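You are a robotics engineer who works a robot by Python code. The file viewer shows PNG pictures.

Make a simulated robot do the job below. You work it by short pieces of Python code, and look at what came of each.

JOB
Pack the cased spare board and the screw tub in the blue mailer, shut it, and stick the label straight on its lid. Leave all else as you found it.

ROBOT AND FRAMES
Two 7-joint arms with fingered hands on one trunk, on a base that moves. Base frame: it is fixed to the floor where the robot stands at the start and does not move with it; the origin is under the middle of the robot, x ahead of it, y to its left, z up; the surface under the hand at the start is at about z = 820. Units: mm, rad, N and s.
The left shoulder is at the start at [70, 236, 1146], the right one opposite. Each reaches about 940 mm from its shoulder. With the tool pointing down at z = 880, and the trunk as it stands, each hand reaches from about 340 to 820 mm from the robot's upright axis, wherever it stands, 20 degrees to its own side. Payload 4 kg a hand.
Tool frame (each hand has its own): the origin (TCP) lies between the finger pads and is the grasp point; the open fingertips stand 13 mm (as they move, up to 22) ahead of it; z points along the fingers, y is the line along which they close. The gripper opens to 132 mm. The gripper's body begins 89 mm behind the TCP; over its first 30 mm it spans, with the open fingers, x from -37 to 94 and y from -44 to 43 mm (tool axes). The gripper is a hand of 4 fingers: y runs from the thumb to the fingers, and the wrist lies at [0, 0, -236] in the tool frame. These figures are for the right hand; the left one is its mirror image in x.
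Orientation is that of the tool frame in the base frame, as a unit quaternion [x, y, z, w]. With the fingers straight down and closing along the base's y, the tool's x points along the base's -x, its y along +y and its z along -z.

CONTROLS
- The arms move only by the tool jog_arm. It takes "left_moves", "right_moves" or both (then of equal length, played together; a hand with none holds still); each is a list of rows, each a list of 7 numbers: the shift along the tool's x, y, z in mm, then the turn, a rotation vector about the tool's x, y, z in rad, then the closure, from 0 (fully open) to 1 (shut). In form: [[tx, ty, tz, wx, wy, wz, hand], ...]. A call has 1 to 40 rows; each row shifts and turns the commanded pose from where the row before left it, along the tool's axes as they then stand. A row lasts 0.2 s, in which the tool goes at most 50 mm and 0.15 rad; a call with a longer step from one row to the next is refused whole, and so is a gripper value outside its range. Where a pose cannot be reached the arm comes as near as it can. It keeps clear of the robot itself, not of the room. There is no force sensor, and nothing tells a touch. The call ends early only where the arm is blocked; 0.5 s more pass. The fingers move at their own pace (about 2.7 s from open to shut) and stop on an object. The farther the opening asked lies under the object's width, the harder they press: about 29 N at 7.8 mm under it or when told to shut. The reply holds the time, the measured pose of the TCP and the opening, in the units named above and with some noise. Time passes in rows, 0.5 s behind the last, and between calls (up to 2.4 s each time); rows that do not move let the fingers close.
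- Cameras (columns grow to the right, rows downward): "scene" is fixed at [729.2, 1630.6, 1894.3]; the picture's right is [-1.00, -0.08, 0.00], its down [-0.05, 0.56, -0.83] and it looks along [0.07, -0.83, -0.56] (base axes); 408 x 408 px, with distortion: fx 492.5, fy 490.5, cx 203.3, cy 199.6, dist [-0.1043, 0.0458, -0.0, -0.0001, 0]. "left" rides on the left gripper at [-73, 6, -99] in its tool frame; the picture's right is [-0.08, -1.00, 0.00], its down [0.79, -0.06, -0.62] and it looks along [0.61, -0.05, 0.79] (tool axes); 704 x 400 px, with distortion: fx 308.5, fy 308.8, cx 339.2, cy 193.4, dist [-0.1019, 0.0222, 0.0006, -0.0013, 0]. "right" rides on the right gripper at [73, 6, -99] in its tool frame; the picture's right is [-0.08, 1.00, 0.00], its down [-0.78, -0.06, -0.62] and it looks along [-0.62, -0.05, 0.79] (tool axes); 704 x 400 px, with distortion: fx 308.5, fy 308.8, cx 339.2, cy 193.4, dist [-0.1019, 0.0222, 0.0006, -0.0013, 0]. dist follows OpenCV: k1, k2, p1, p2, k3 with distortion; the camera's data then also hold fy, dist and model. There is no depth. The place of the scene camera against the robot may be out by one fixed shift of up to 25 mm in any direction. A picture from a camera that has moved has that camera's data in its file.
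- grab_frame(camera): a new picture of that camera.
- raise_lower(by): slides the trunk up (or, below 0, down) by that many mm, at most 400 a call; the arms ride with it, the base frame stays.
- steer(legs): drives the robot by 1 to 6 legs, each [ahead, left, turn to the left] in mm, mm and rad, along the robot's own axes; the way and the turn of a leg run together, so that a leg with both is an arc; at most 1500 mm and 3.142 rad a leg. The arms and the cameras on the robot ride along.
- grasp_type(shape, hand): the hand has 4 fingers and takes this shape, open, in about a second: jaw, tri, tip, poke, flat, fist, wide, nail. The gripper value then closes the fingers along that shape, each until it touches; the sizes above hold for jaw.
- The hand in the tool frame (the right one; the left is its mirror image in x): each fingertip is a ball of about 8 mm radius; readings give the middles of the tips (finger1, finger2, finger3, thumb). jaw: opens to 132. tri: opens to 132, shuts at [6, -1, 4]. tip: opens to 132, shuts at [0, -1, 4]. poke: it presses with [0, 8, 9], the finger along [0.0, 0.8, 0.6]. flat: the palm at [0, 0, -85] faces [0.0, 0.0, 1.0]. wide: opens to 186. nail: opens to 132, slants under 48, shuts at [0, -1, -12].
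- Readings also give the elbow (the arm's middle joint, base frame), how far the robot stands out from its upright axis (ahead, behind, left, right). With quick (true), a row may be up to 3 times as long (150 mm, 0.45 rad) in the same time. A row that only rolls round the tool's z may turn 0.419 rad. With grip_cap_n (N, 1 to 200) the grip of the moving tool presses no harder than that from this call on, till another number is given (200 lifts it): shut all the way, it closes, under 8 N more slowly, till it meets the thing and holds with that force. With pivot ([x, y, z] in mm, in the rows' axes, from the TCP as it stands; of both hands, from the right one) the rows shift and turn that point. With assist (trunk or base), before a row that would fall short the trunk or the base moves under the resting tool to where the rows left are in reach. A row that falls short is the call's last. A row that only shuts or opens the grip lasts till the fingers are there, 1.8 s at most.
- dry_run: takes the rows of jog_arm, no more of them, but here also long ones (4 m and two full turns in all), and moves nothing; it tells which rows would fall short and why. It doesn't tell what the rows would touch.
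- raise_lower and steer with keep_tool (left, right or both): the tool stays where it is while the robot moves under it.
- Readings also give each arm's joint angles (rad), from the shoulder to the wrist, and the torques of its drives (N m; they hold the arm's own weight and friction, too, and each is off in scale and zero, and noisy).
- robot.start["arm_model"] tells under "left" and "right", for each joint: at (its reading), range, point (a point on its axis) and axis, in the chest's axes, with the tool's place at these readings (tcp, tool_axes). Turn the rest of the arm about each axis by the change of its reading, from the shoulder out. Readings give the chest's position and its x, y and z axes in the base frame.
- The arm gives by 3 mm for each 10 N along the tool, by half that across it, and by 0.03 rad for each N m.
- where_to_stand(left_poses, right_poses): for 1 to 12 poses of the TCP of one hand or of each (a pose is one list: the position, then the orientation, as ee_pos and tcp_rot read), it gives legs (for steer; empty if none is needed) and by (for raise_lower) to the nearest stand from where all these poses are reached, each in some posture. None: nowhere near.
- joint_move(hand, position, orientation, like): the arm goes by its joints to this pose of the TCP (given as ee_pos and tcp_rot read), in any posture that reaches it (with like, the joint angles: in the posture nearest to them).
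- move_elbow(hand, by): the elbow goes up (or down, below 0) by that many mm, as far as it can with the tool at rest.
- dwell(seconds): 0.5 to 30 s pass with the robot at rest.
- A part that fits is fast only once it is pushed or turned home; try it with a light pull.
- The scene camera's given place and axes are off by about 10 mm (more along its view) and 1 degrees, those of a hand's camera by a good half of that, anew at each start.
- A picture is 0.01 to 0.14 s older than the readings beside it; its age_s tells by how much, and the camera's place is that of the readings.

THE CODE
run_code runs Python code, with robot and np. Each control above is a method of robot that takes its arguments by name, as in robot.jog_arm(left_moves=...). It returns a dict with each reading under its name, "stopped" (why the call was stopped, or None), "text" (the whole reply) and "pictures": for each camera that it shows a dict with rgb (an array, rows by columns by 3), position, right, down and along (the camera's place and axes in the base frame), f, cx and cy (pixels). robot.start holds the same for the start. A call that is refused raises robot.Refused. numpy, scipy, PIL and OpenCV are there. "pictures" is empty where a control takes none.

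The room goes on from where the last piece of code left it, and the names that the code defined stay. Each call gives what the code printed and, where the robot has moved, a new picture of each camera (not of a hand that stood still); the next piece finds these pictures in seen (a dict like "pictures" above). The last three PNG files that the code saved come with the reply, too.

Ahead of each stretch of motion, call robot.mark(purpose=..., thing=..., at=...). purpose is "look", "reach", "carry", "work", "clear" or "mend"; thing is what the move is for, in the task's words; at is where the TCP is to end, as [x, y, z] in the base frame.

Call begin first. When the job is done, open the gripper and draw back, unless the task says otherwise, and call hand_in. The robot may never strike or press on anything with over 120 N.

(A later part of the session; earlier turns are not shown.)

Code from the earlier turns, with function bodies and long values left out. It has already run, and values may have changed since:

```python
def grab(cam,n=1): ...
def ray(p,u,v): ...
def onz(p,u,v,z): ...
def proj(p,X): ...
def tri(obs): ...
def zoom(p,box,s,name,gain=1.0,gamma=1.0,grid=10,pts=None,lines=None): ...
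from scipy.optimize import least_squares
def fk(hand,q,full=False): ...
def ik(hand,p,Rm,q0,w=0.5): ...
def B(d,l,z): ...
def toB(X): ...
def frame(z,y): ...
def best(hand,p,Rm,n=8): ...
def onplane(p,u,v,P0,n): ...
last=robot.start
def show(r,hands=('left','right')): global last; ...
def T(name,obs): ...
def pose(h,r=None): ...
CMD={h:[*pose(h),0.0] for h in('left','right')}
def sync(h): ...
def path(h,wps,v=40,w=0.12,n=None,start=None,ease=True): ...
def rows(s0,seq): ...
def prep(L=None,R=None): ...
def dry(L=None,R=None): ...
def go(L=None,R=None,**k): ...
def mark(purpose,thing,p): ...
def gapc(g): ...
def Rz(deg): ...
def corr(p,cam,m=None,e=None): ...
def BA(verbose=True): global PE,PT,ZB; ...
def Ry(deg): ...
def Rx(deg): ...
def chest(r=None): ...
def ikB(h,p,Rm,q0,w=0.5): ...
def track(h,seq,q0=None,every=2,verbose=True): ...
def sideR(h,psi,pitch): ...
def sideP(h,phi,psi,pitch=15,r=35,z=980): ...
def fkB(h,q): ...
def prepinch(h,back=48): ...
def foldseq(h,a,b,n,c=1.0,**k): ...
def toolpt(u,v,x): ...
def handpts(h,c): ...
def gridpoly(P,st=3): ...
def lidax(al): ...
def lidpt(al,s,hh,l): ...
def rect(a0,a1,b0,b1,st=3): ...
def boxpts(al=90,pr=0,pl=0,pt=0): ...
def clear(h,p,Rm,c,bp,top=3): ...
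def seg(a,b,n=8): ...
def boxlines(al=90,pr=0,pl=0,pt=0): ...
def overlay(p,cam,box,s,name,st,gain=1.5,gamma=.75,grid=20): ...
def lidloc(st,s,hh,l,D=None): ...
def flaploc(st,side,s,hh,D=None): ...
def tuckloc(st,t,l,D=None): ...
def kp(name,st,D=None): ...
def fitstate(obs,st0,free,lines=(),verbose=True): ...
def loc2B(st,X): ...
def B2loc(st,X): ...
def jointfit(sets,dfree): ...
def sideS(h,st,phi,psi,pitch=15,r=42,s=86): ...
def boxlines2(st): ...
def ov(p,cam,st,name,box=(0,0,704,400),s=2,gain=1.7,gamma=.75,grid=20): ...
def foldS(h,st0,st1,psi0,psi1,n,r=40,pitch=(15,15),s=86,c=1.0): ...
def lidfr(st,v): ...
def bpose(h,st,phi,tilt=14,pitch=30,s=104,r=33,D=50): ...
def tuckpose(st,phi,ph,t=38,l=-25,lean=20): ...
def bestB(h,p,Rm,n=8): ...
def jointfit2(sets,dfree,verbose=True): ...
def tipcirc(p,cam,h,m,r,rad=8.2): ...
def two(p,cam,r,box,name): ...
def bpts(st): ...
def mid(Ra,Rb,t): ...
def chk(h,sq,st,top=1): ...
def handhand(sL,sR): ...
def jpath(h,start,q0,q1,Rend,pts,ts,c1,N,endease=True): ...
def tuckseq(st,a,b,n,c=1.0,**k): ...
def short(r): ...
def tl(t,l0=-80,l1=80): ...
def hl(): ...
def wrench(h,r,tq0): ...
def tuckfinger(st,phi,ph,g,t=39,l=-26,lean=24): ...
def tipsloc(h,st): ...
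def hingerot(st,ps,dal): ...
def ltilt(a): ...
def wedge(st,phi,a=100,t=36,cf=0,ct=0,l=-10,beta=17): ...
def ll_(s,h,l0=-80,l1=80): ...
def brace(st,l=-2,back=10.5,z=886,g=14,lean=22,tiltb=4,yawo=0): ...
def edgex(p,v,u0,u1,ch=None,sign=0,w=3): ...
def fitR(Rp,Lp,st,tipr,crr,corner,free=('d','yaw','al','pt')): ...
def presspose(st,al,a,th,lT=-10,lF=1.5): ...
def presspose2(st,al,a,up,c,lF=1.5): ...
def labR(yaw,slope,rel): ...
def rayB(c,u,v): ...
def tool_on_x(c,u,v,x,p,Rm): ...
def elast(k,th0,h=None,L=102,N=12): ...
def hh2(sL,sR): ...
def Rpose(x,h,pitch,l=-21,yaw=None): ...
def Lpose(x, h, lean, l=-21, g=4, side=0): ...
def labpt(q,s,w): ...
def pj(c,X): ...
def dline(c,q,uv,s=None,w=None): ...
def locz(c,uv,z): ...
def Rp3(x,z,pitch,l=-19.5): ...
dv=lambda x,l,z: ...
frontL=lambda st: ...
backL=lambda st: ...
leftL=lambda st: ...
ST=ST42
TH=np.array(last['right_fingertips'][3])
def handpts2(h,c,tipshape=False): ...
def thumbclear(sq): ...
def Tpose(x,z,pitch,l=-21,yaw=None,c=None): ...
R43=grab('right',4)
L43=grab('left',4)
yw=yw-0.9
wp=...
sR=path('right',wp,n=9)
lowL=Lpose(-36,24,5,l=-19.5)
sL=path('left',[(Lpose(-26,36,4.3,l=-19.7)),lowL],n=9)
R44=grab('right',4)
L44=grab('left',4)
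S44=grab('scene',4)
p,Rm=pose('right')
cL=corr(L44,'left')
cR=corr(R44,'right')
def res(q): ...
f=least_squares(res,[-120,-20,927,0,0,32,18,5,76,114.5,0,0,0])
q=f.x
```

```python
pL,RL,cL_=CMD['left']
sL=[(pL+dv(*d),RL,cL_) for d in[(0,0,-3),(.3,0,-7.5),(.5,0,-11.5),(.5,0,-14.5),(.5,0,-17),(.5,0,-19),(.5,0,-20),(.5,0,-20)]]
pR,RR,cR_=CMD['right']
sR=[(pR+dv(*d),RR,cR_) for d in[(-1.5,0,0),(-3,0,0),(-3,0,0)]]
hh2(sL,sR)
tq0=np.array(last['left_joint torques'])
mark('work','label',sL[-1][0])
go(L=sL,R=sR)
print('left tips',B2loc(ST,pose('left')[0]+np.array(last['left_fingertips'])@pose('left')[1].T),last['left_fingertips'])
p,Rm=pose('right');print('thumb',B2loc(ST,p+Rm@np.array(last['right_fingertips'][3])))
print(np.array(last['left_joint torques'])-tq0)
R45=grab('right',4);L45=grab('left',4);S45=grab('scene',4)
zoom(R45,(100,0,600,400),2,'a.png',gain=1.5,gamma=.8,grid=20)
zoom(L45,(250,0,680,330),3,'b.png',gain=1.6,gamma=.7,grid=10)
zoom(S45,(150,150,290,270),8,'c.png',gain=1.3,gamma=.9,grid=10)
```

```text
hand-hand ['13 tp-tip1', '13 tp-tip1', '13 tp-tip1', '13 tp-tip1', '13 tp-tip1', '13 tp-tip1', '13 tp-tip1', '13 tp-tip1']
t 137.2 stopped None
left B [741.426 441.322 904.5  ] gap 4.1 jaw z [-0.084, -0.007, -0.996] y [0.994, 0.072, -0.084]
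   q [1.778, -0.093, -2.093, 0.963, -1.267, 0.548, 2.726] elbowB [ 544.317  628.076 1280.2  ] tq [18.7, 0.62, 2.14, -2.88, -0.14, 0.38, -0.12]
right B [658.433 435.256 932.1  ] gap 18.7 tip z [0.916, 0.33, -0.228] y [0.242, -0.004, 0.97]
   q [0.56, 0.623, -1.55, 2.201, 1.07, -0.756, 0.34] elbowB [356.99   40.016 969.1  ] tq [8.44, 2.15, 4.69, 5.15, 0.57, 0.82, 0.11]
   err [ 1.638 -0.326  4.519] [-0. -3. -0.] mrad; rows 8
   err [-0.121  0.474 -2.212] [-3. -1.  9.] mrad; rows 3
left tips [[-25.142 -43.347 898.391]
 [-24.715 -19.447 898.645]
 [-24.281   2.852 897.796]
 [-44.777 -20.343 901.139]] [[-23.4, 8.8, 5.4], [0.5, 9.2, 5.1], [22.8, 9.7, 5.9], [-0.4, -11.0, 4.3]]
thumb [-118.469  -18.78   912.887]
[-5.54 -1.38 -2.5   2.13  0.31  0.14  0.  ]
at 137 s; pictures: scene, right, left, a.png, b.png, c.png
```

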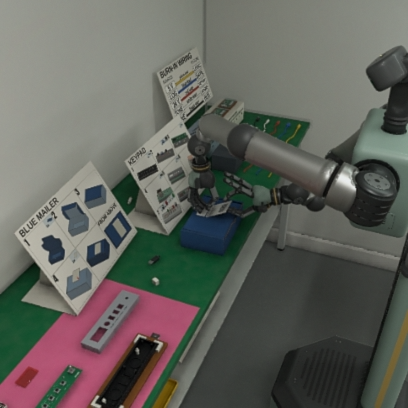

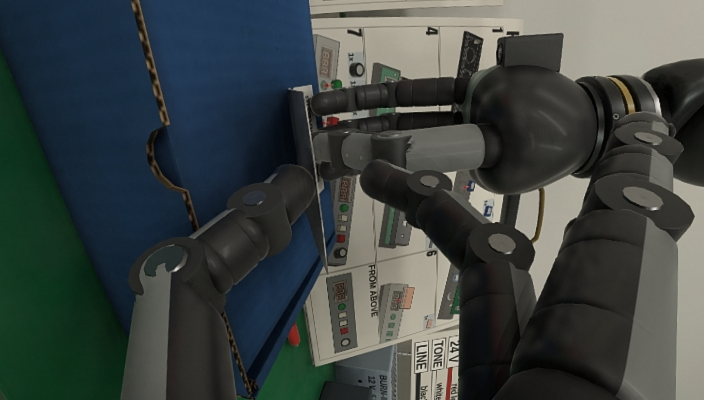

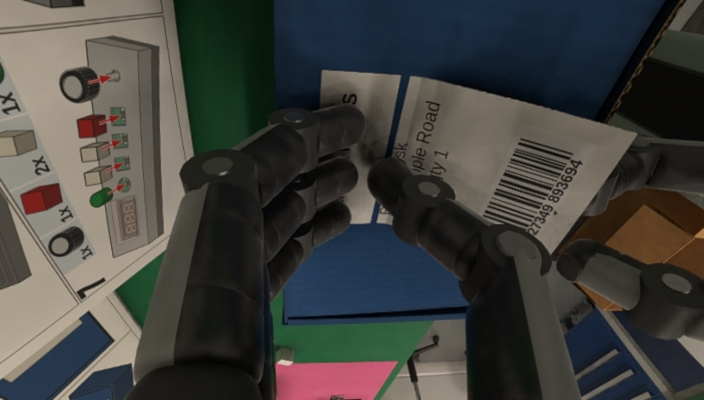

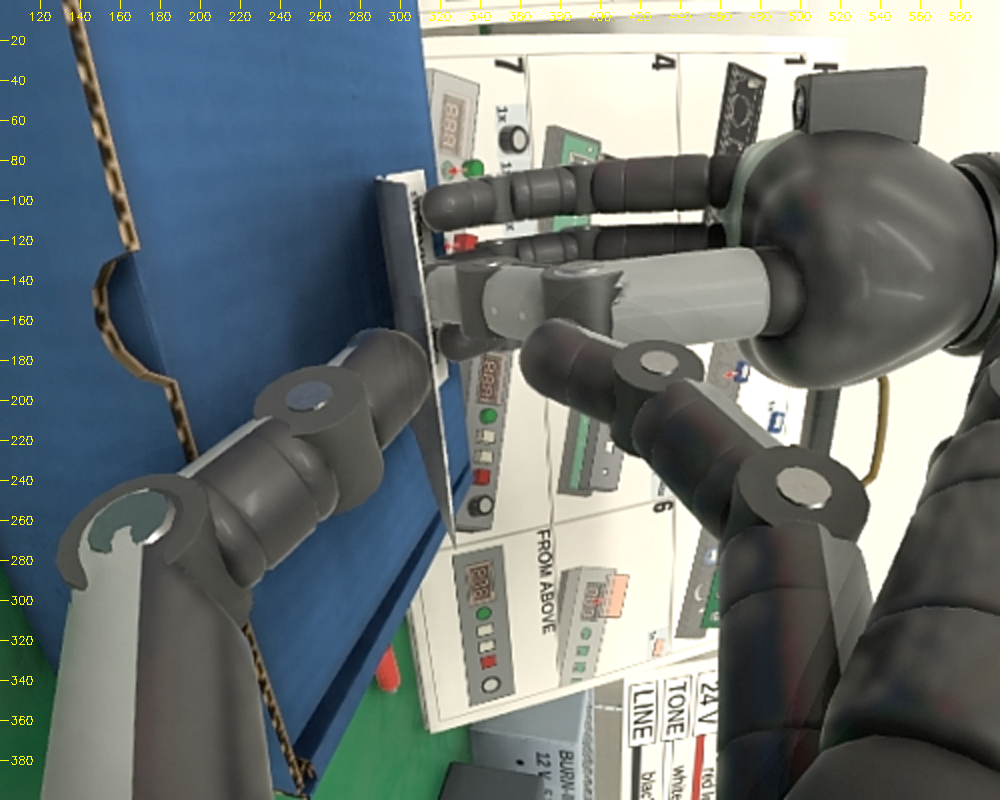

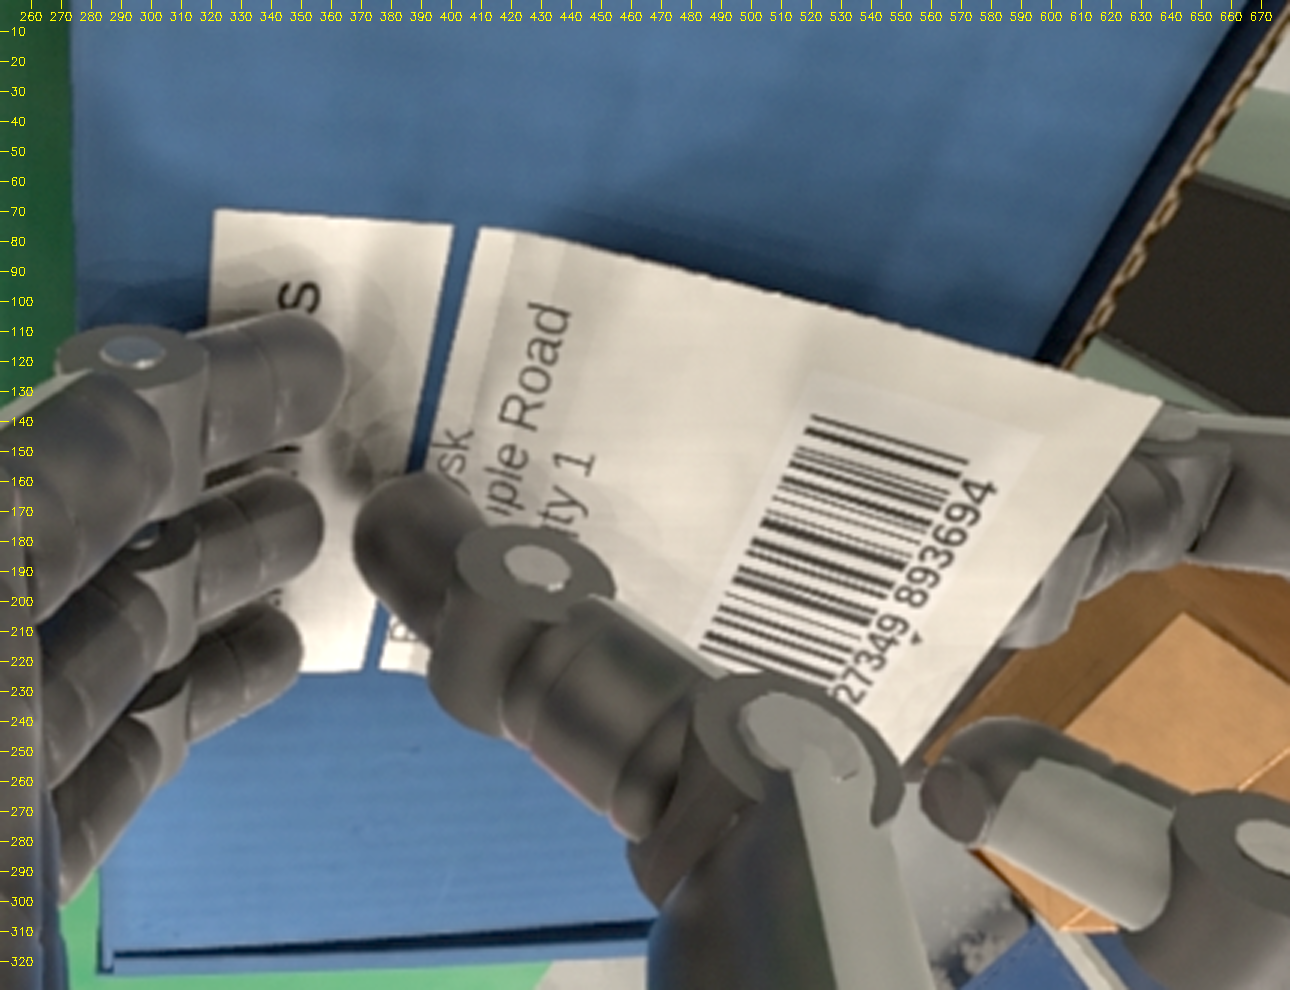

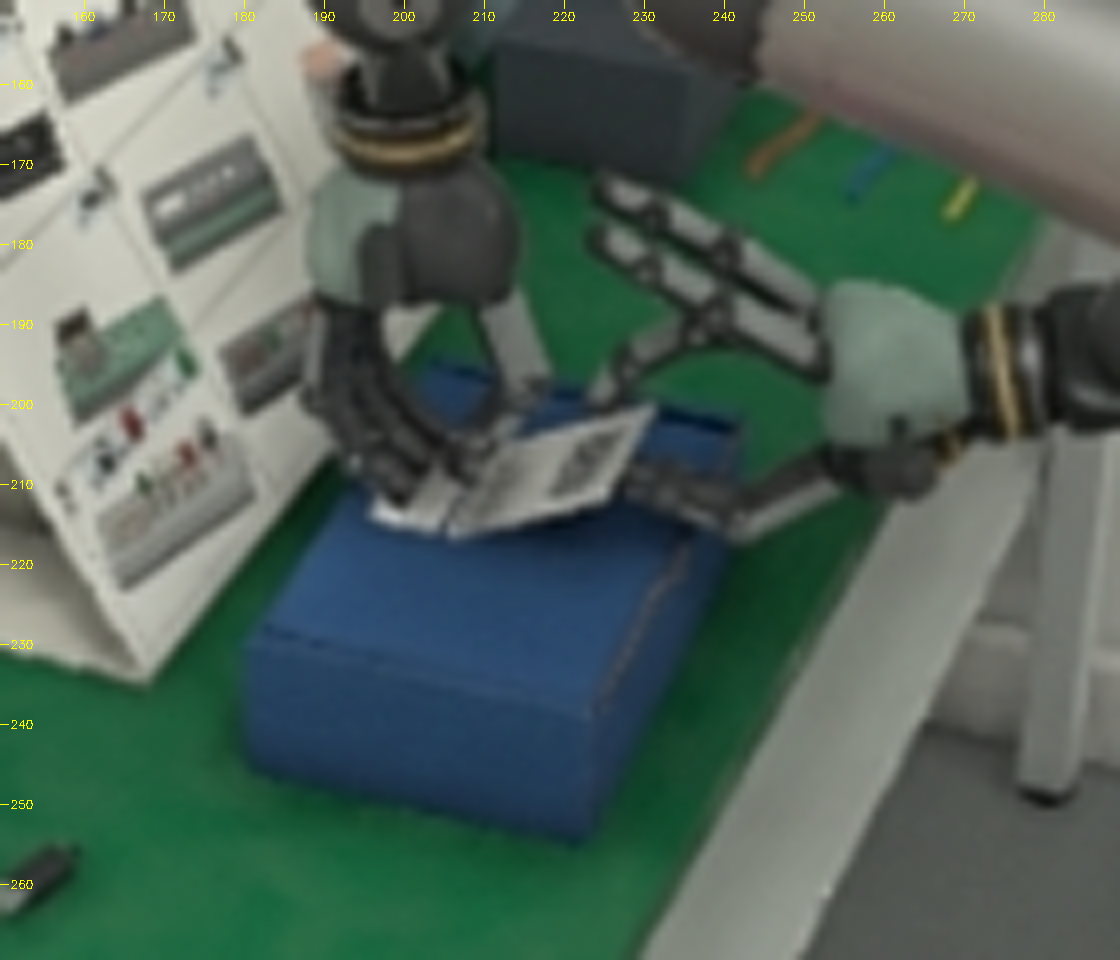

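```python
pL,RL,cL_=CMD['left']
sL=[(pL+dv(0,0,-1.2),RL,cL_),(pL+dv(0,0,-2),RL,cL_)]
sR=[Tpose(x,z,pt,-19.5,yw) for x,z,pt in[(-118,915,14),(-118,915,14),(-120,914.7,15),(-122,914.3,16),(-124,914,17),(-126,913.5,18)]]
hh2([(pose('left')[0],RL,cL_)],sR);thumbclear(sR)
tqR=np.array(last['right_joint torques'])
mark('work','label',sR[-1][0])
go(L=sL,R=sR)
print('left tips',B2loc(ST,pose('left')[0]+np.array(last['left_fingertips'])@pose('left')[1].T),last['left_fingertips'])
p,Rm=pose('right');print('thumb',B2loc(ST,p+Rm@np.array(last['right_fingertips'][3])),last['right_fingertips'])
print(np.array(last['left_joint torques'])-tq0,np.array(last['right_joint torques'])-tqR)
R46=grab('right',4);L46=grab('left',4);S46=grab('scene',4)
zoom(R46,(100,0,600,400),2,'a.png',gain=1.5,gamma=.8,grid=20)
zoom(L46,(250,0,680,330),3,'b.png',gain=1.6,gamma=.7,grid=10)
zoom(S46,(150,150,290,270),8,'c.png',gain=1.3,gamma=.9,grid=10)
```

```text
hand-hand ['14 tp-tip1', '14 tp-tip1', '16 tp-tip1', '17 tp-tip1', '19 tp-tip1', '19 palm-spare']
right-box ['7.5 tm', '7.5 tm', '8.7 tm', '9.5 tm', '10.5 tm', '11.2 tm']
t 138.9 stopped None
left B [740.478 441.956 905.1  ] gap 4.7 jaw z [-0.083, -0.002, -0.997] y [0.994, 0.069, -0.083]
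   q [1.778, -0.094, -2.093, 0.965, -1.269, 0.546, 2.726] elbowB [ 544.692  625.988 1280.9  ] tq [16.01, 1.35, 1.61, -2.39, 0.34, -0.1, -0.11]
right B [652.927 433.751 931.1  ] gap 17.8 tip z [0.899, 0.321, -0.298] y [0.313, 0.005, 0.95]
   q [0.564, 0.621, -1.529, 2.239, 1.058, -0.859, 0.333] elbowB [356.078  42.137 972.6  ] tq [7.67, 0.95, 4.62, 7.21, 0.03, 0.94, -0.04]
   err [0.69  0.309 7.119] [ 4. -4. -3.] mrad; rows 2
   err [ 1.01  -0.538 -1.565] [-9.  3.  1.] mrad; rows 6
left tips [[-26.105 -42.644 898.898]
 [-24.597 -19.65  899.368]
 [-25.005   3.85  899.699]
 [-45.673 -19.593 901.727]] [[-23.4, 8.8, 5.4], [-0.4, 10.2, 4.9], [23.1, 9.7, 4.7], [-0.4, -11.0, 4.3]]
thumb [-125.563  -20.251  911.562] [[22.9, 103.6, -12.3], [-0.3, 15.3, 5.3], [-23.2, 102.5, -12.1], [-0.3, -19.6, 3.0]]
[-8.23 -0.65 -3.03  2.62  0.79 -0.34  0.01] [-0.77 -1.2  -0.07  2.06 -0.54  0.12 -0.15]
at 139 s; pictures: scene, right, a.png, b.png, c.png
```

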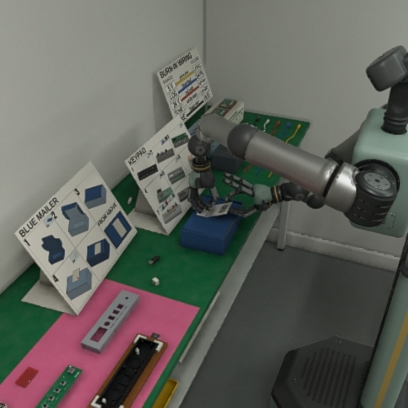

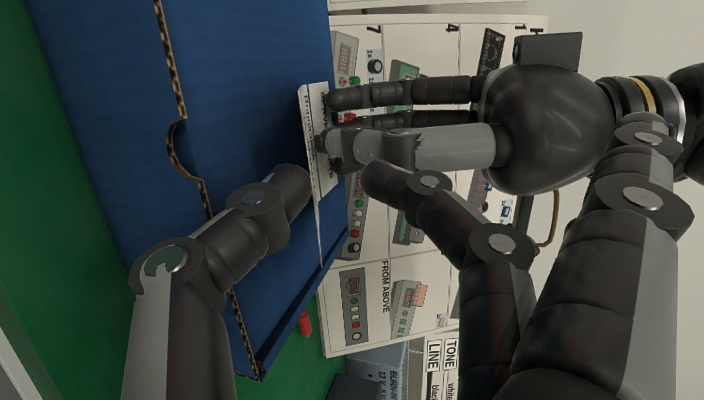

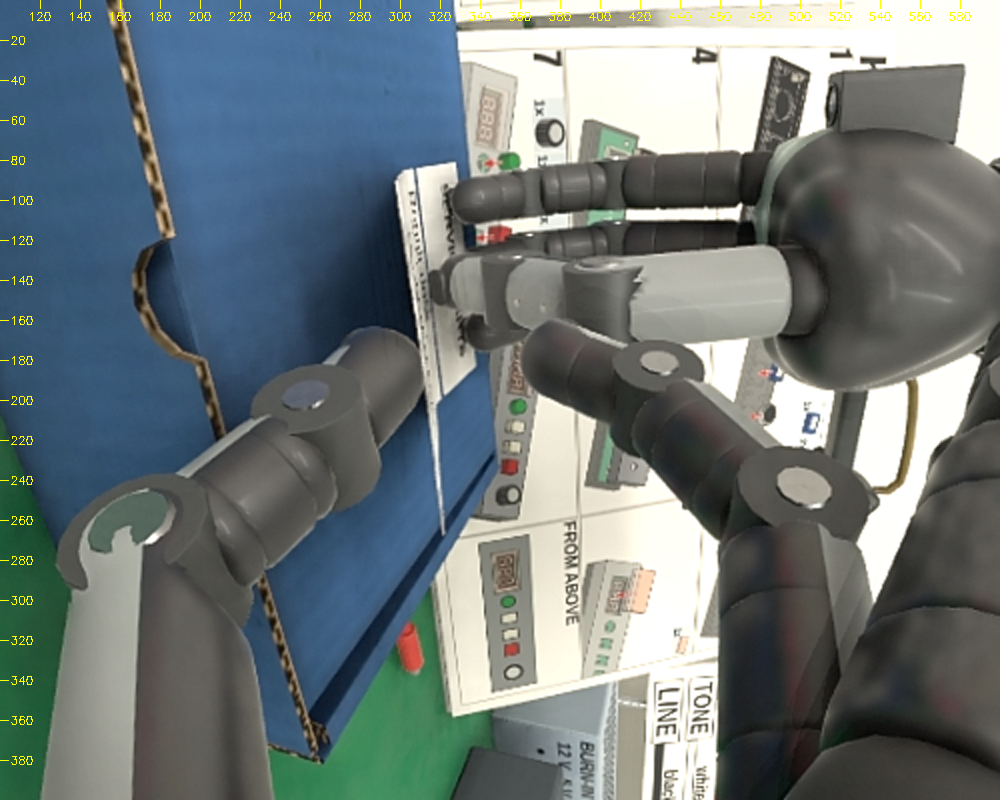

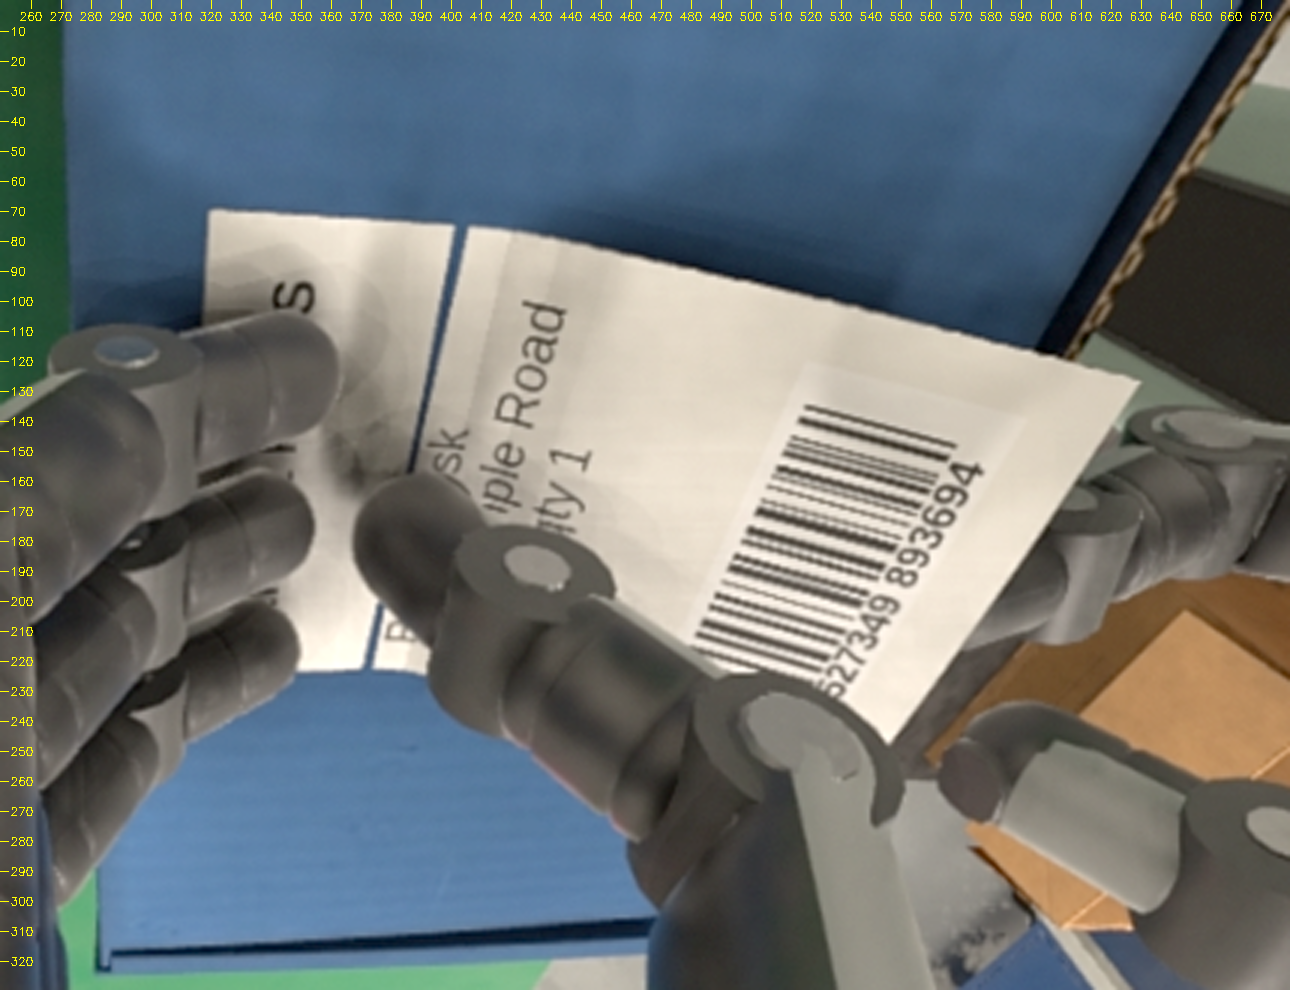

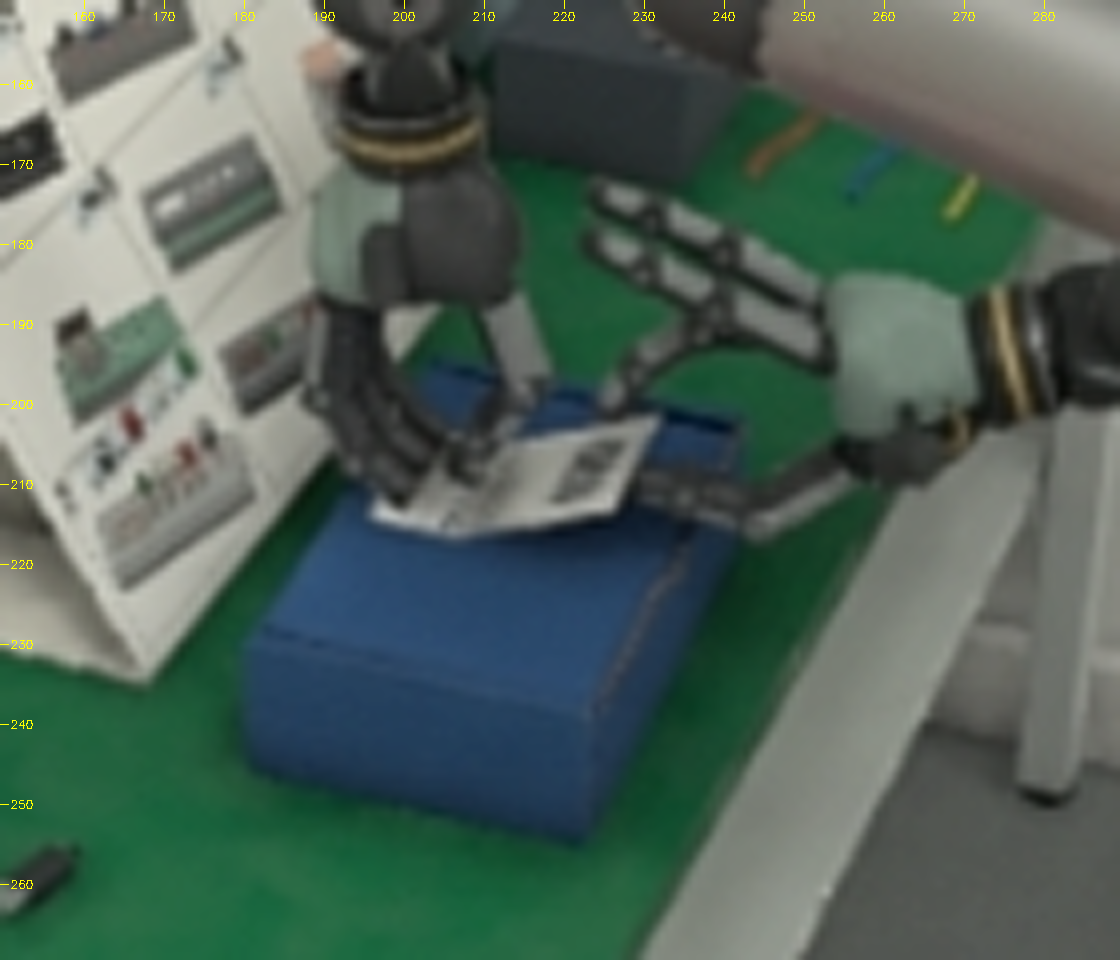

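```python
sR=[Tpose(x,z,pt,l,yw) for x,z,pt,l in[(-129,913,18,-19.5),(-133,912.5,18,-19.5),(-138,912,18,-19.5),(-145,912,18,-19.5),(-156,912,18,-20),(-172,914,18,-22),(-188,918,18,-26),(-196,920,18,-28)]]
thumbclear(sR);print(short(robot.dry_run(**prep(None,sR))))
mark('clear','label',sR[-1][0])
go(R=sR)
R47=grab('right',4);L47=grab('left',4);S47=grab('scene',4)
zoom(R47,(100,0,600,400),2,'a.png',gain=1.5,gamma=.8,grid=20)
zoom(L47,(250,0,680,330),3,'b.png',gain=1.6,gamma=.7,grid=10)
zoom(S47,(150,150,290,270),8,'c.png',gain=1.3,gamma=.9,grid=10)
```

```text
right-box ['11.7 tm', '12.2 td', '11.8 td', '12.0 td', '14.1 td', '25.4 td', '40.6 td', '48.4 td']
['every row is in reach']
t 141.2 stopped None
right B [580.572 419.723 937.6  ] gap 17.8 tip z [0.899, 0.322, -0.297] y [0.312, 0.004, 0.95]
   q [0.288, 0.609, -1.478, 2.417, 1.237, -0.712, -0.026] elbowB [283.737  47.177 935.4  ] tq [5.33, 1.23, 2.42, 5.98, -0.23, 0.82, -0.06]
   err [-2.146 -1.011 -1.565] [-8.  2.  2.] mrad; rows 8
at 141 s; pictures: scene, right, a.png, b.png, c.png
```

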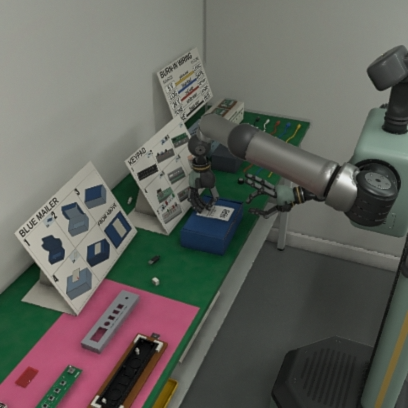

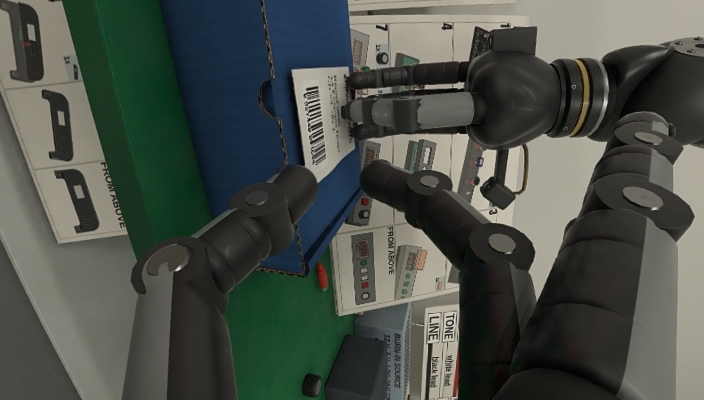

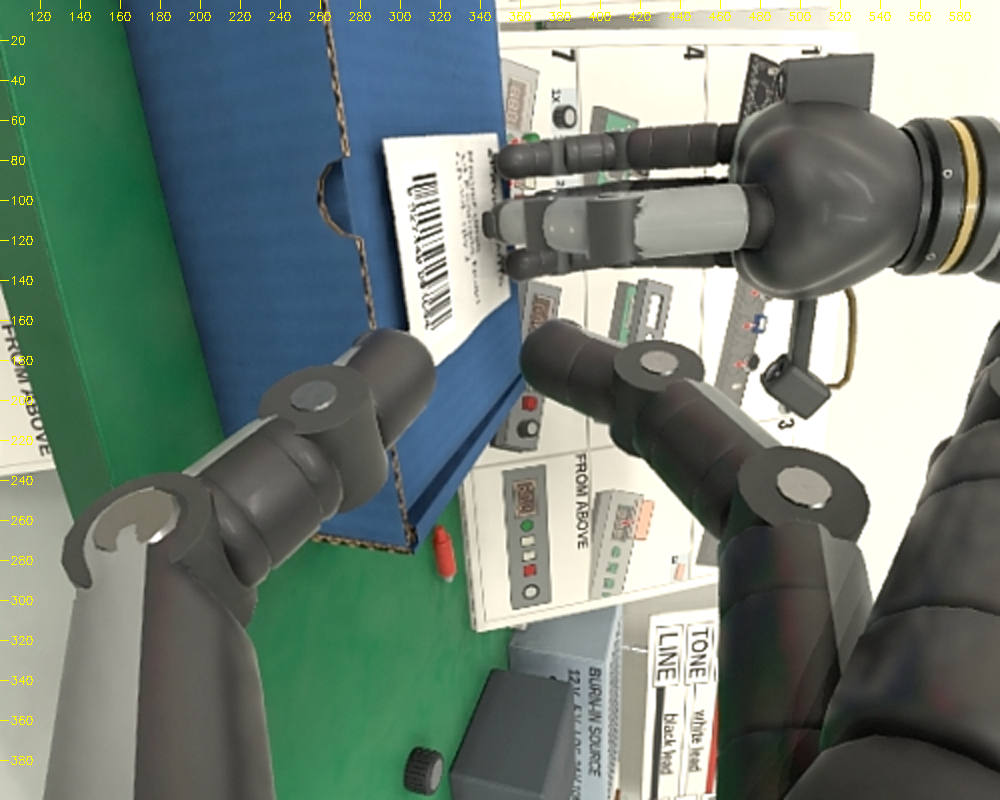

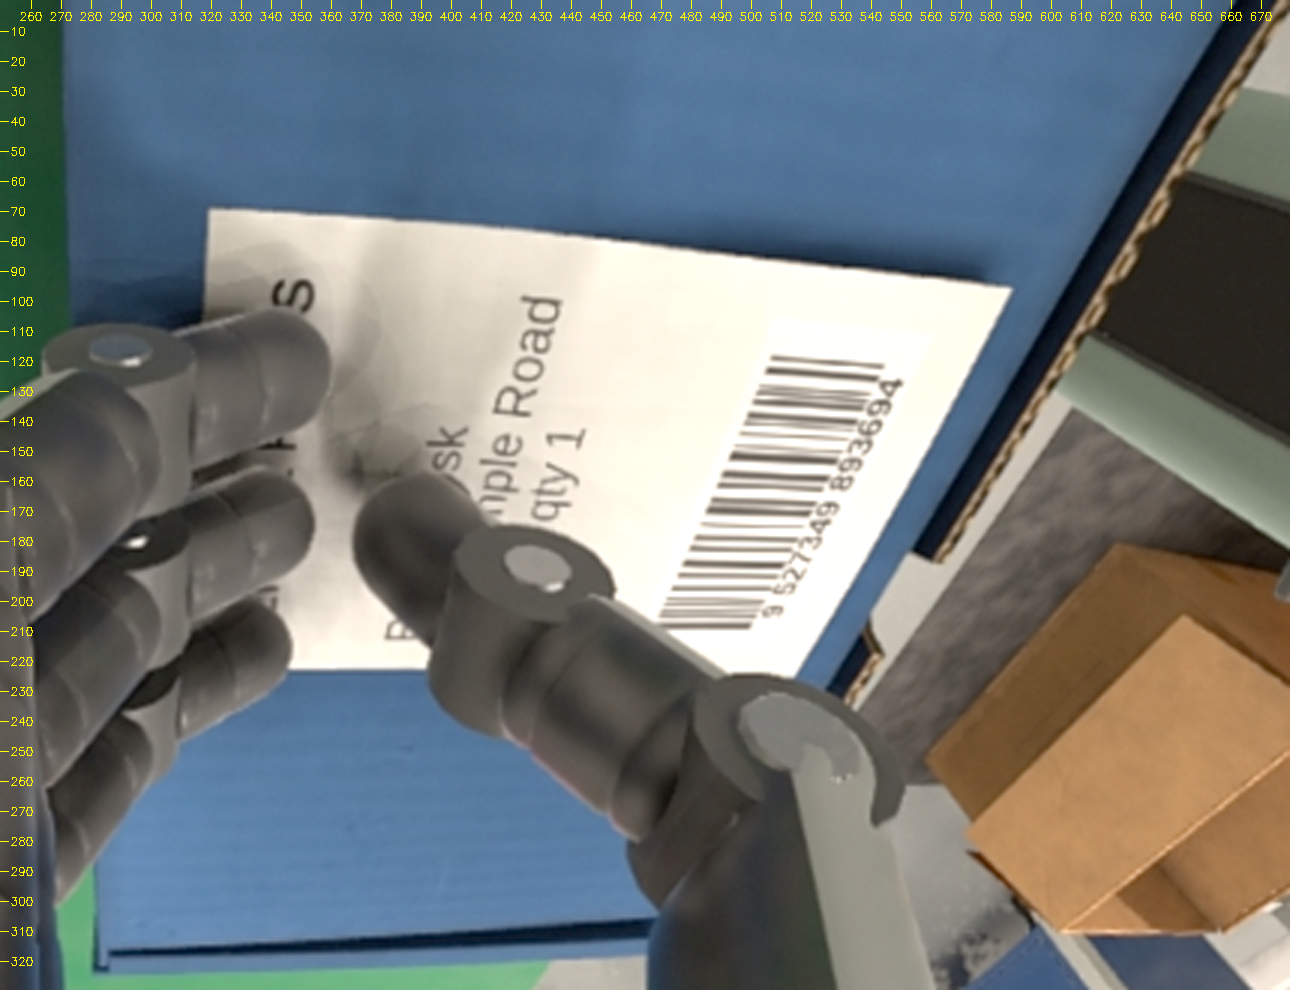

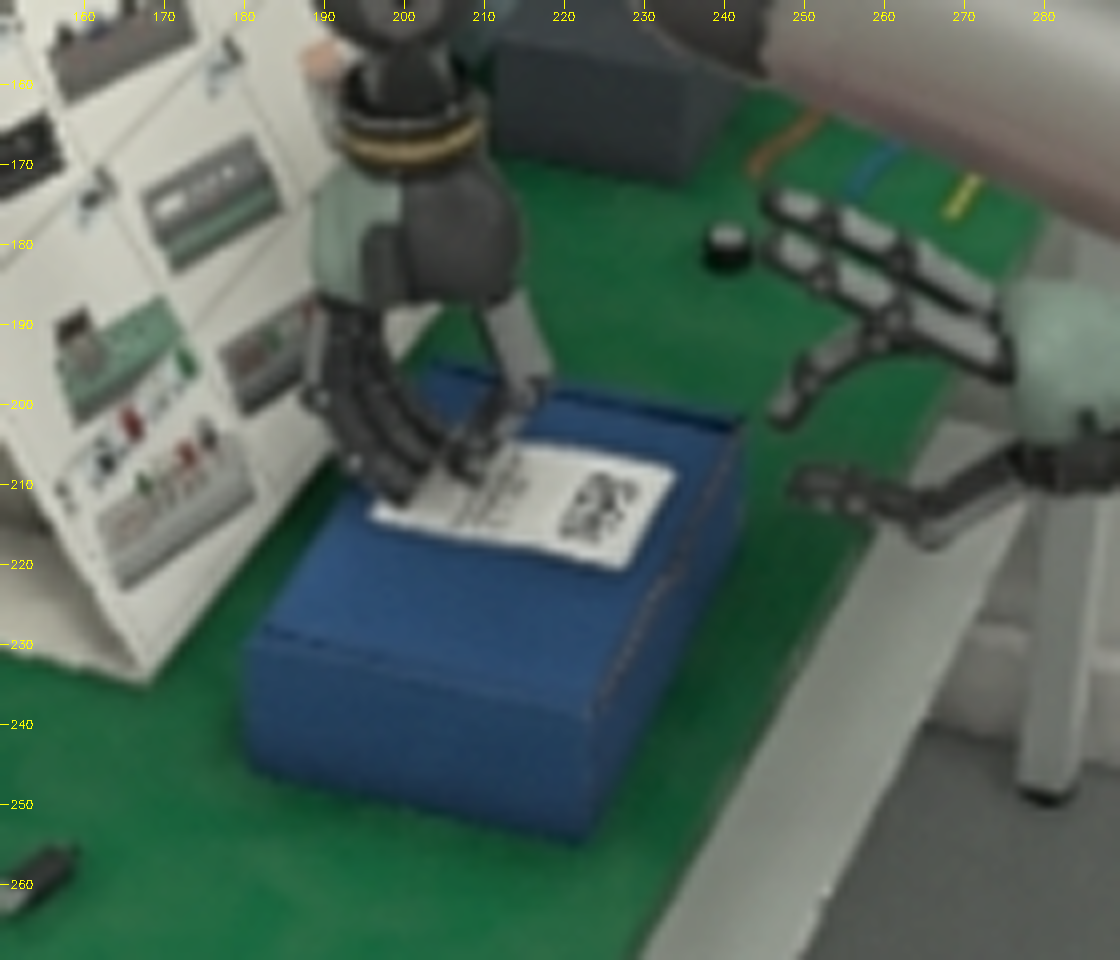

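```python
cL=corr(L47,'left')
print('label',[locz(cL,uv,z).round(1) for uv,z in[((319,69),891.5),((400,74.5),890.5),((587,95.5),893),((346,222.5),891.5),((394,223),890.5)]])
print('L back',[locz(cL,uv,891).round(1) for uv in[(270,3),(272.5,108),(280.5,323.5)]])
print('L left outer',[locz(cL,uv,891).round(1) for uv in[(280.5,323.5),(464,317.5)]])
endR=(np.array([570.,275,985]),Rz(22)@Ry(-4)@CMD['right'][1],0.0)
sR=path('right',[((577,360,955),mid(CMD['right'][1],endR[1],.4),.55),endR],v=22)
print(len(sR));print(short(robot.dry_run(**prep(None,sR))));track('right',sR,every=4)
def ztop(x): return 898.8+(x+25)*np.tan(np.radians(1.5))
def LP(x,dz,lean=-2):
    # x: place of the three fingertips; dz: their height over first touch
    Rm=Rz(3.7)@Ry(lean)@frame([0,0,-1],[1,0,0]);return (loc2B(ST,[x,-20,ztop(x)+dz])-Rm@[0,9.7,4.9],Rm,CMD['left'][2])
print(B2loc(ST,CMD['left'][0]+CMD['left'][1]@[0,9.7,4.9]))
sL=[LP(-25.5,0,5),LP(-29,9,4),LP(-42,15,1.5),LP(-56,13,-1),LP(-61,6),LP(-61,0),LP(-61,-4),LP(-61,-5.5),LP(-61,-5.5),LP(-61,-5.5)]
sL2=[LP(-61,1),LP(-66,10),LP(-80,15),LP(-94,13),LP(-99,6),LP(-99,0),LP(-99,-3.5),LP(-99,-5),LP(-99,-5),LP(-99,-5)]
hh2(sL,sR);hh2(sL2,[endR]);print(short(robot.dry_run(**prep(sL+sL2,None))))
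```

```text
label [array([-16.8, -59.2, 891.5]), array([-46.8, -58.9, 890.5]), array([-128. ,  -58.9,  893. ]), array([-33.7,  15.6, 891.5]), array([-59.1,  16.6, 890.5])]
L back [array([ -0.2, -79.4, 891. ]), array([  0.2, -43.4, 891. ]), array([  3.1, 115.4, 891. ])]
L left outer [array([  3.1, 115.4, 891. ]), array([-135.2,  116.1,  891. ])]
14
['right hand would fall short: row 6, 7, 8, 9, 10, 11, 12, 13 (row 6: joint 3, 4 at its end (1 is at the shoulder); short by 7.0 mm and 0.017 rad; another posture of the arm reaches the last pose; with assist the robot looks for a place from which the rows are in reach)']
right 0 [582. 415. 940.] e 0.0 [0.31, 0.65, -1.48, 2.42, 1.19, -0.72, 0.05] elb [287.  34. 947.] wr [ 370.  336. 1009.]
right 4 [577. 364. 954.] e 1.8 [0.97, 0.97, -2.15, 2.49, 1.16, -0.63, 0.54] elb [ 361.  -54. 1090.] wr [ 377.  258. 1015.]
right 8 [573. 318. 968.] e 4.5 [1.44, 1.23, -2.55, 2.49, 0.87, -0.36, 0.87] elb [ 320. -102. 1183.] wr [ 387.  186. 1022.]
right 12 [570. 279. 983.] e 0.0 [1.63, 1.56, -2.5, 2.47, 0.43, -0.11, 1.02] elb [ 213. -127. 1202.] wr [ 396.  129. 1038.]
right 13 [570. 275. 985.] e 0.0 [1.64, 1.59, -2.49, 2.47, 0.39, -0.08, 1.03] elb [ 204. -127. 1202.] wr [ 397.  123. 1039.]
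[-25.828 -19.5   892.254]
hand-hand ['90 tp-tip2', '89 palm-spare', '77 palm-spare', '67 palm-spare', '69 palm-spare', '77 palm-tip0', '79 cam-tip2', '82 cam-tip2', '87 cam-tip2', '93 cam-tip2', '99 cam-tip2', '107 cam-tip2', '113 cam-tip2', '116 cam-tip2']
hand-hand ['114 cam-tip2', '108 cam-tip2', '96 cam-tip1', '86 cam-tip1', '85 cam-tip1', '87 cam-tip1', '88 cam-tip1', '89 cam-tip1', '89 cam-tip1', '89 cam-tip1']
['every row is in reach']
at 141 s; pictures: scene
```

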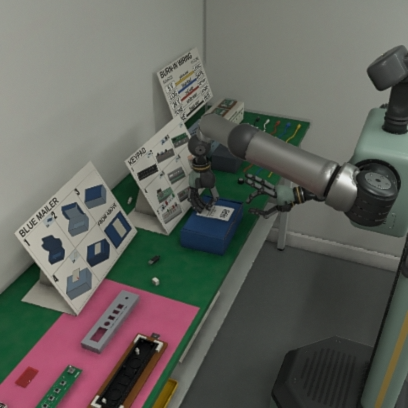

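```python
endR=(np.array([610.,240,985]),Rz(10)@Ry(-4)@CMD['right'][1],0.0)
sR=path('right',[((592,350,958),mid(CMD['right'][1],endR[1],.3),.6),endR],v=22)
print(len(sR));print(short(robot.dry_run(**prep(sL+sL2,sR))));track('right',sR,every=4)
chk('right',sR,ST);hh2(sL+sL2,sR)
cs_=B2loc(ST,np.array([s[0] for s in sR]));print(cs_.round())
```

```text
14
['right hand would fall short: row 6 (row 6: joint 3, 4, 5 at its end (1 is at the shoulder); short by 5.0 mm and 0.0 rad; another posture of the arm reaches the last pose; with assist the robot looks for a place from which the rows are in reach)']
right 0 [584. 413. 941.] e 0.0 [0.31, 0.65, -1.47, 2.42, 1.2, -0.73, 0.04] elb [287.  34. 946.] wr [ 371.  335. 1010.]
right 4 [593. 344. 959.] e 1.6 [0.96, 0.97, -2.12, 2.49, 1.23, -0.68, 0.51] elb [ 362.  -53. 1089.] wr [ 384.  256. 1022.]
right 8 [602. 287. 974.] e 1.1 [1.46, 1.21, -2.55, 2.49, 0.98, -0.5, 0.87] elb [ 327. -100. 1185.] wr [ 397.  186. 1032.]
right 12 [609. 244. 984.] e 0.0 [1.63, 1.49, -2.53, 2.45, 0.61, -0.3, 1.04] elb [ 238. -125. 1203.] wr [ 408.  132. 1039.]
right 13 [610. 240. 985.] e 0.0 [1.64, 1.51, -2.52, 2.44, 0.58, -0.28, 1.06] elb [ 232. -125. 1203.] wr [ 410.  127. 1039.]
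right 0:50 walls-ttip 1:50 walls-ttip 2:51 walls-ttip 3:51 walls-ttip 4:50 walls-ttip 5:50 walls-ttip 6:52 walls-ttip 7:58 walls-ttip 8:65 walls-ttip 9:73 walls-ttip 10:81 walls-ttip 11:83 bench- 12:81 bench- 13:80 bench-
hand-hand ['89 tp-tip1', '87 tp-tip1', '75 palm-spare', '61 palm-spare', '65 palm-spare', '70 cam-tip1', '71 cam-tip1', '75 cam-tip0', '80 cam-tip0', '85 cam-tip0', '90 cam-tip0', '91 cam-tip0', '87 cam-tip0', '83 cam-tip0', '83 cam-tip0', '86 cam-tip0', '87 cam-tip0', '88 cam-tip0', '88 cam-tip0', '88 cam-tip0']
[[-193.  -37.  941.]
 [-192.  -54.  946.]
 [-191.  -73.  951.]
 [-190.  -90.  955.]
 [-189. -106.  959.]
 [-188. -121.  963.]
 [-186. -136.  967.]
 [-185. -150.  970.]
 [-184. -163.  974.]
 [-183. -176.  977.]
 [-182. -188.  980.]
 [-181. -199.  982.]
 [-180. -207.  984.]
 [-179. -211.  985.]]
at 141 s; pictures: scene
```

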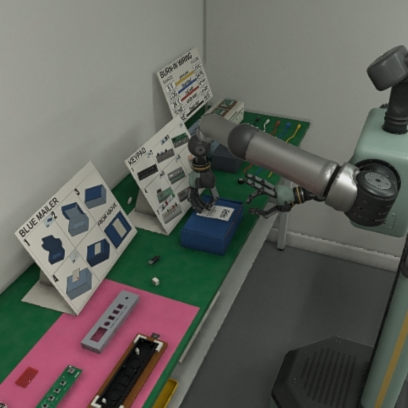

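```python
endR=(np.array([630.,225,950]),Rz(6)@Ry(-8)@CMD['right'][1],0.0)
sR=path('right',[((600,355,940),mid(CMD['right'][1],endR[1],.4),.65),endR],v=22)
print(len(sR));print(short(robot.dry_run(**prep(sL+sL2,sR))));track('right',sR,every=3)
chk('right',sR,ST);hh2(sL+sL2,sR)
```

```text
14
['every row is in reach']
right 0 [585. 412. 939.] e 0.0 [0.31, 0.66, -1.48, 2.41, 1.19, -0.72, 0.06] elb [288.  32. 948.] wr [ 372.  335. 1007.]
right 3 [600. 356. 940.] e 0.0 [0.4, 0.95, -1.49, 2.42, 0.97, -0.61, 0.42] elb [ 283.  -45. 1018.] wr [387. 270. 997.]
right 6 [612. 306. 942.] e 0.0 [0.45, 1.16, -1.49, 2.4, 0.83, -0.49, 0.66] elb [ 267.  -85. 1076.] wr [399. 217. 993.]
right 9 [622. 263. 945.] e 0.0 [0.48, 1.3, -1.48, 2.36, 0.74, -0.36, 0.83] elb [ 250. -107. 1120.] wr [410. 169. 990.]
right 12 [629. 229. 949.] e 0.0 [0.5, 1.4, -1.47, 2.31, 0.7, -0.24, 0.93] elb [ 237. -117. 1148.] wr [418. 131. 989.]
right 13 [630. 225. 950.] e 0.0 [0.5, 1.41, -1.47, 2.31, 0.7, -0.23, 0.94] elb [ 236. -117. 1151.] wr [419. 126. 989.]
right 0:48 walls-ttip 1:44 walls-ttip 2:39 walls-ttip 3:35 walls-ttip 4:30 walls-ttip 5:29 walls-ttip 6:35 walls-ttip 7:44 walls-ttip 8:56 walls-ttip 9:55 bench- 10:52 bench- 11:48 bench- 12:46 bench- 13:44 bench-
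hand-hand ['88 tp-tip1', '84 tp-tip1', '71 palm-spare', '57 palm-spare', '59 palm-spare', '67 cam-tip1', '65 cam-tip0', '66 cam-tip0', '70 cam-tip0', '77 cam-tip0', '84 cam-tip0', '89 cam-tip0', '89 cam-tip0', '86 cam-tip0', '85 cam-tip0', '85 cam-tip0', '86 cam-tip0', '86 cam-tip0', '86 cam-tip0', '86 cam-tip0']
at 141 s; pictures: scene
```

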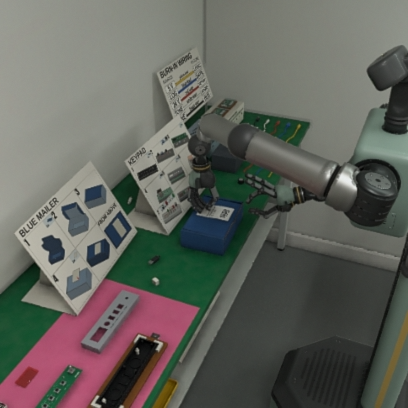

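```python
endR=(np.array([632.,220,965]),Rz(6)@Ry(-8)@CMD['right'][1],0.0)
sR=path('right',[((601,352,942),mid(CMD['right'][1],endR[1],.4),.65),endR],v=22)
ok=short(robot.dry_run(**prep(sL+sL2,sR)));print(ok)
assert ok==['every row is in reach']
mark('work','label',sL2[-1][0])
go(L=sL+sL2,R=sR)
print('left tips',B2loc(ST,pose('left')[0]+np.array(last['left_fingertips'])@pose('left')[1].T),last['left_fingertips'])
R48=grab('right',4);L48=grab('left',4);S48=grab('scene',4)
zoom(R48,(0,0,704,400),2,'a.png',gain=1.5,gamma=.8,grid=20)
zoom(L48,(60,0,560,340),3,'b.png',gain=1.5,gamma=.75,grid=10)
zoom(S48,(150,150,290,270),8,'c.png',gain=1.3,gamma=.9,grid=10)
```

```text
['every row is in reach']
t 145.7 stopped None
left B [664.379 435.748 902.3  ] gap 4.2 jaw z [0.034, 0.004, -0.999] y [0.997, 0.065, 0.034]
   q [1.693, 0.115, -1.782, 1.471, -1.381, 0.106, 3.007] elbowB [ 554.248  695.504 1263.5  ] tq [16.43, 0.15, 3.63, -2.95, 0.54, -0.36, -0.24]
right B [630.761 219.558 965.   ] gap 132.0 tip z [0.891, 0.422, -0.169] y [0.18, 0.015, 0.984]
   q [0.478, 1.456, -1.408, 2.346, 0.667, -0.237, 0.967] elbowB [ 232.395 -121.473 1168.   ] tq [5.44, 7.89, 5.6, 4.28, 2.18, 0.5, 0.05]
   err [-1.833 -0.126  5.879] [1. 1. 1.] mrad; rows 20
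   err [-1.239 -0.442  0.   ] [0. 6. 4.] mrad; rows 14
left tips [[-100.904  -43.276  897.701]
 [-100.344  -20.379  897.749]
 [ -99.68     3.217  897.801]
 [-121.7    -20.232  899.024]] [[-23.3, 9.8, 4.9], [-0.4, 10.2, 4.9], [23.2, 10.7, 4.9], [-0.4, -11.1, 2.9]]
at 146 s; pictures: scene, right, left, a.png, b.png, c.png
```

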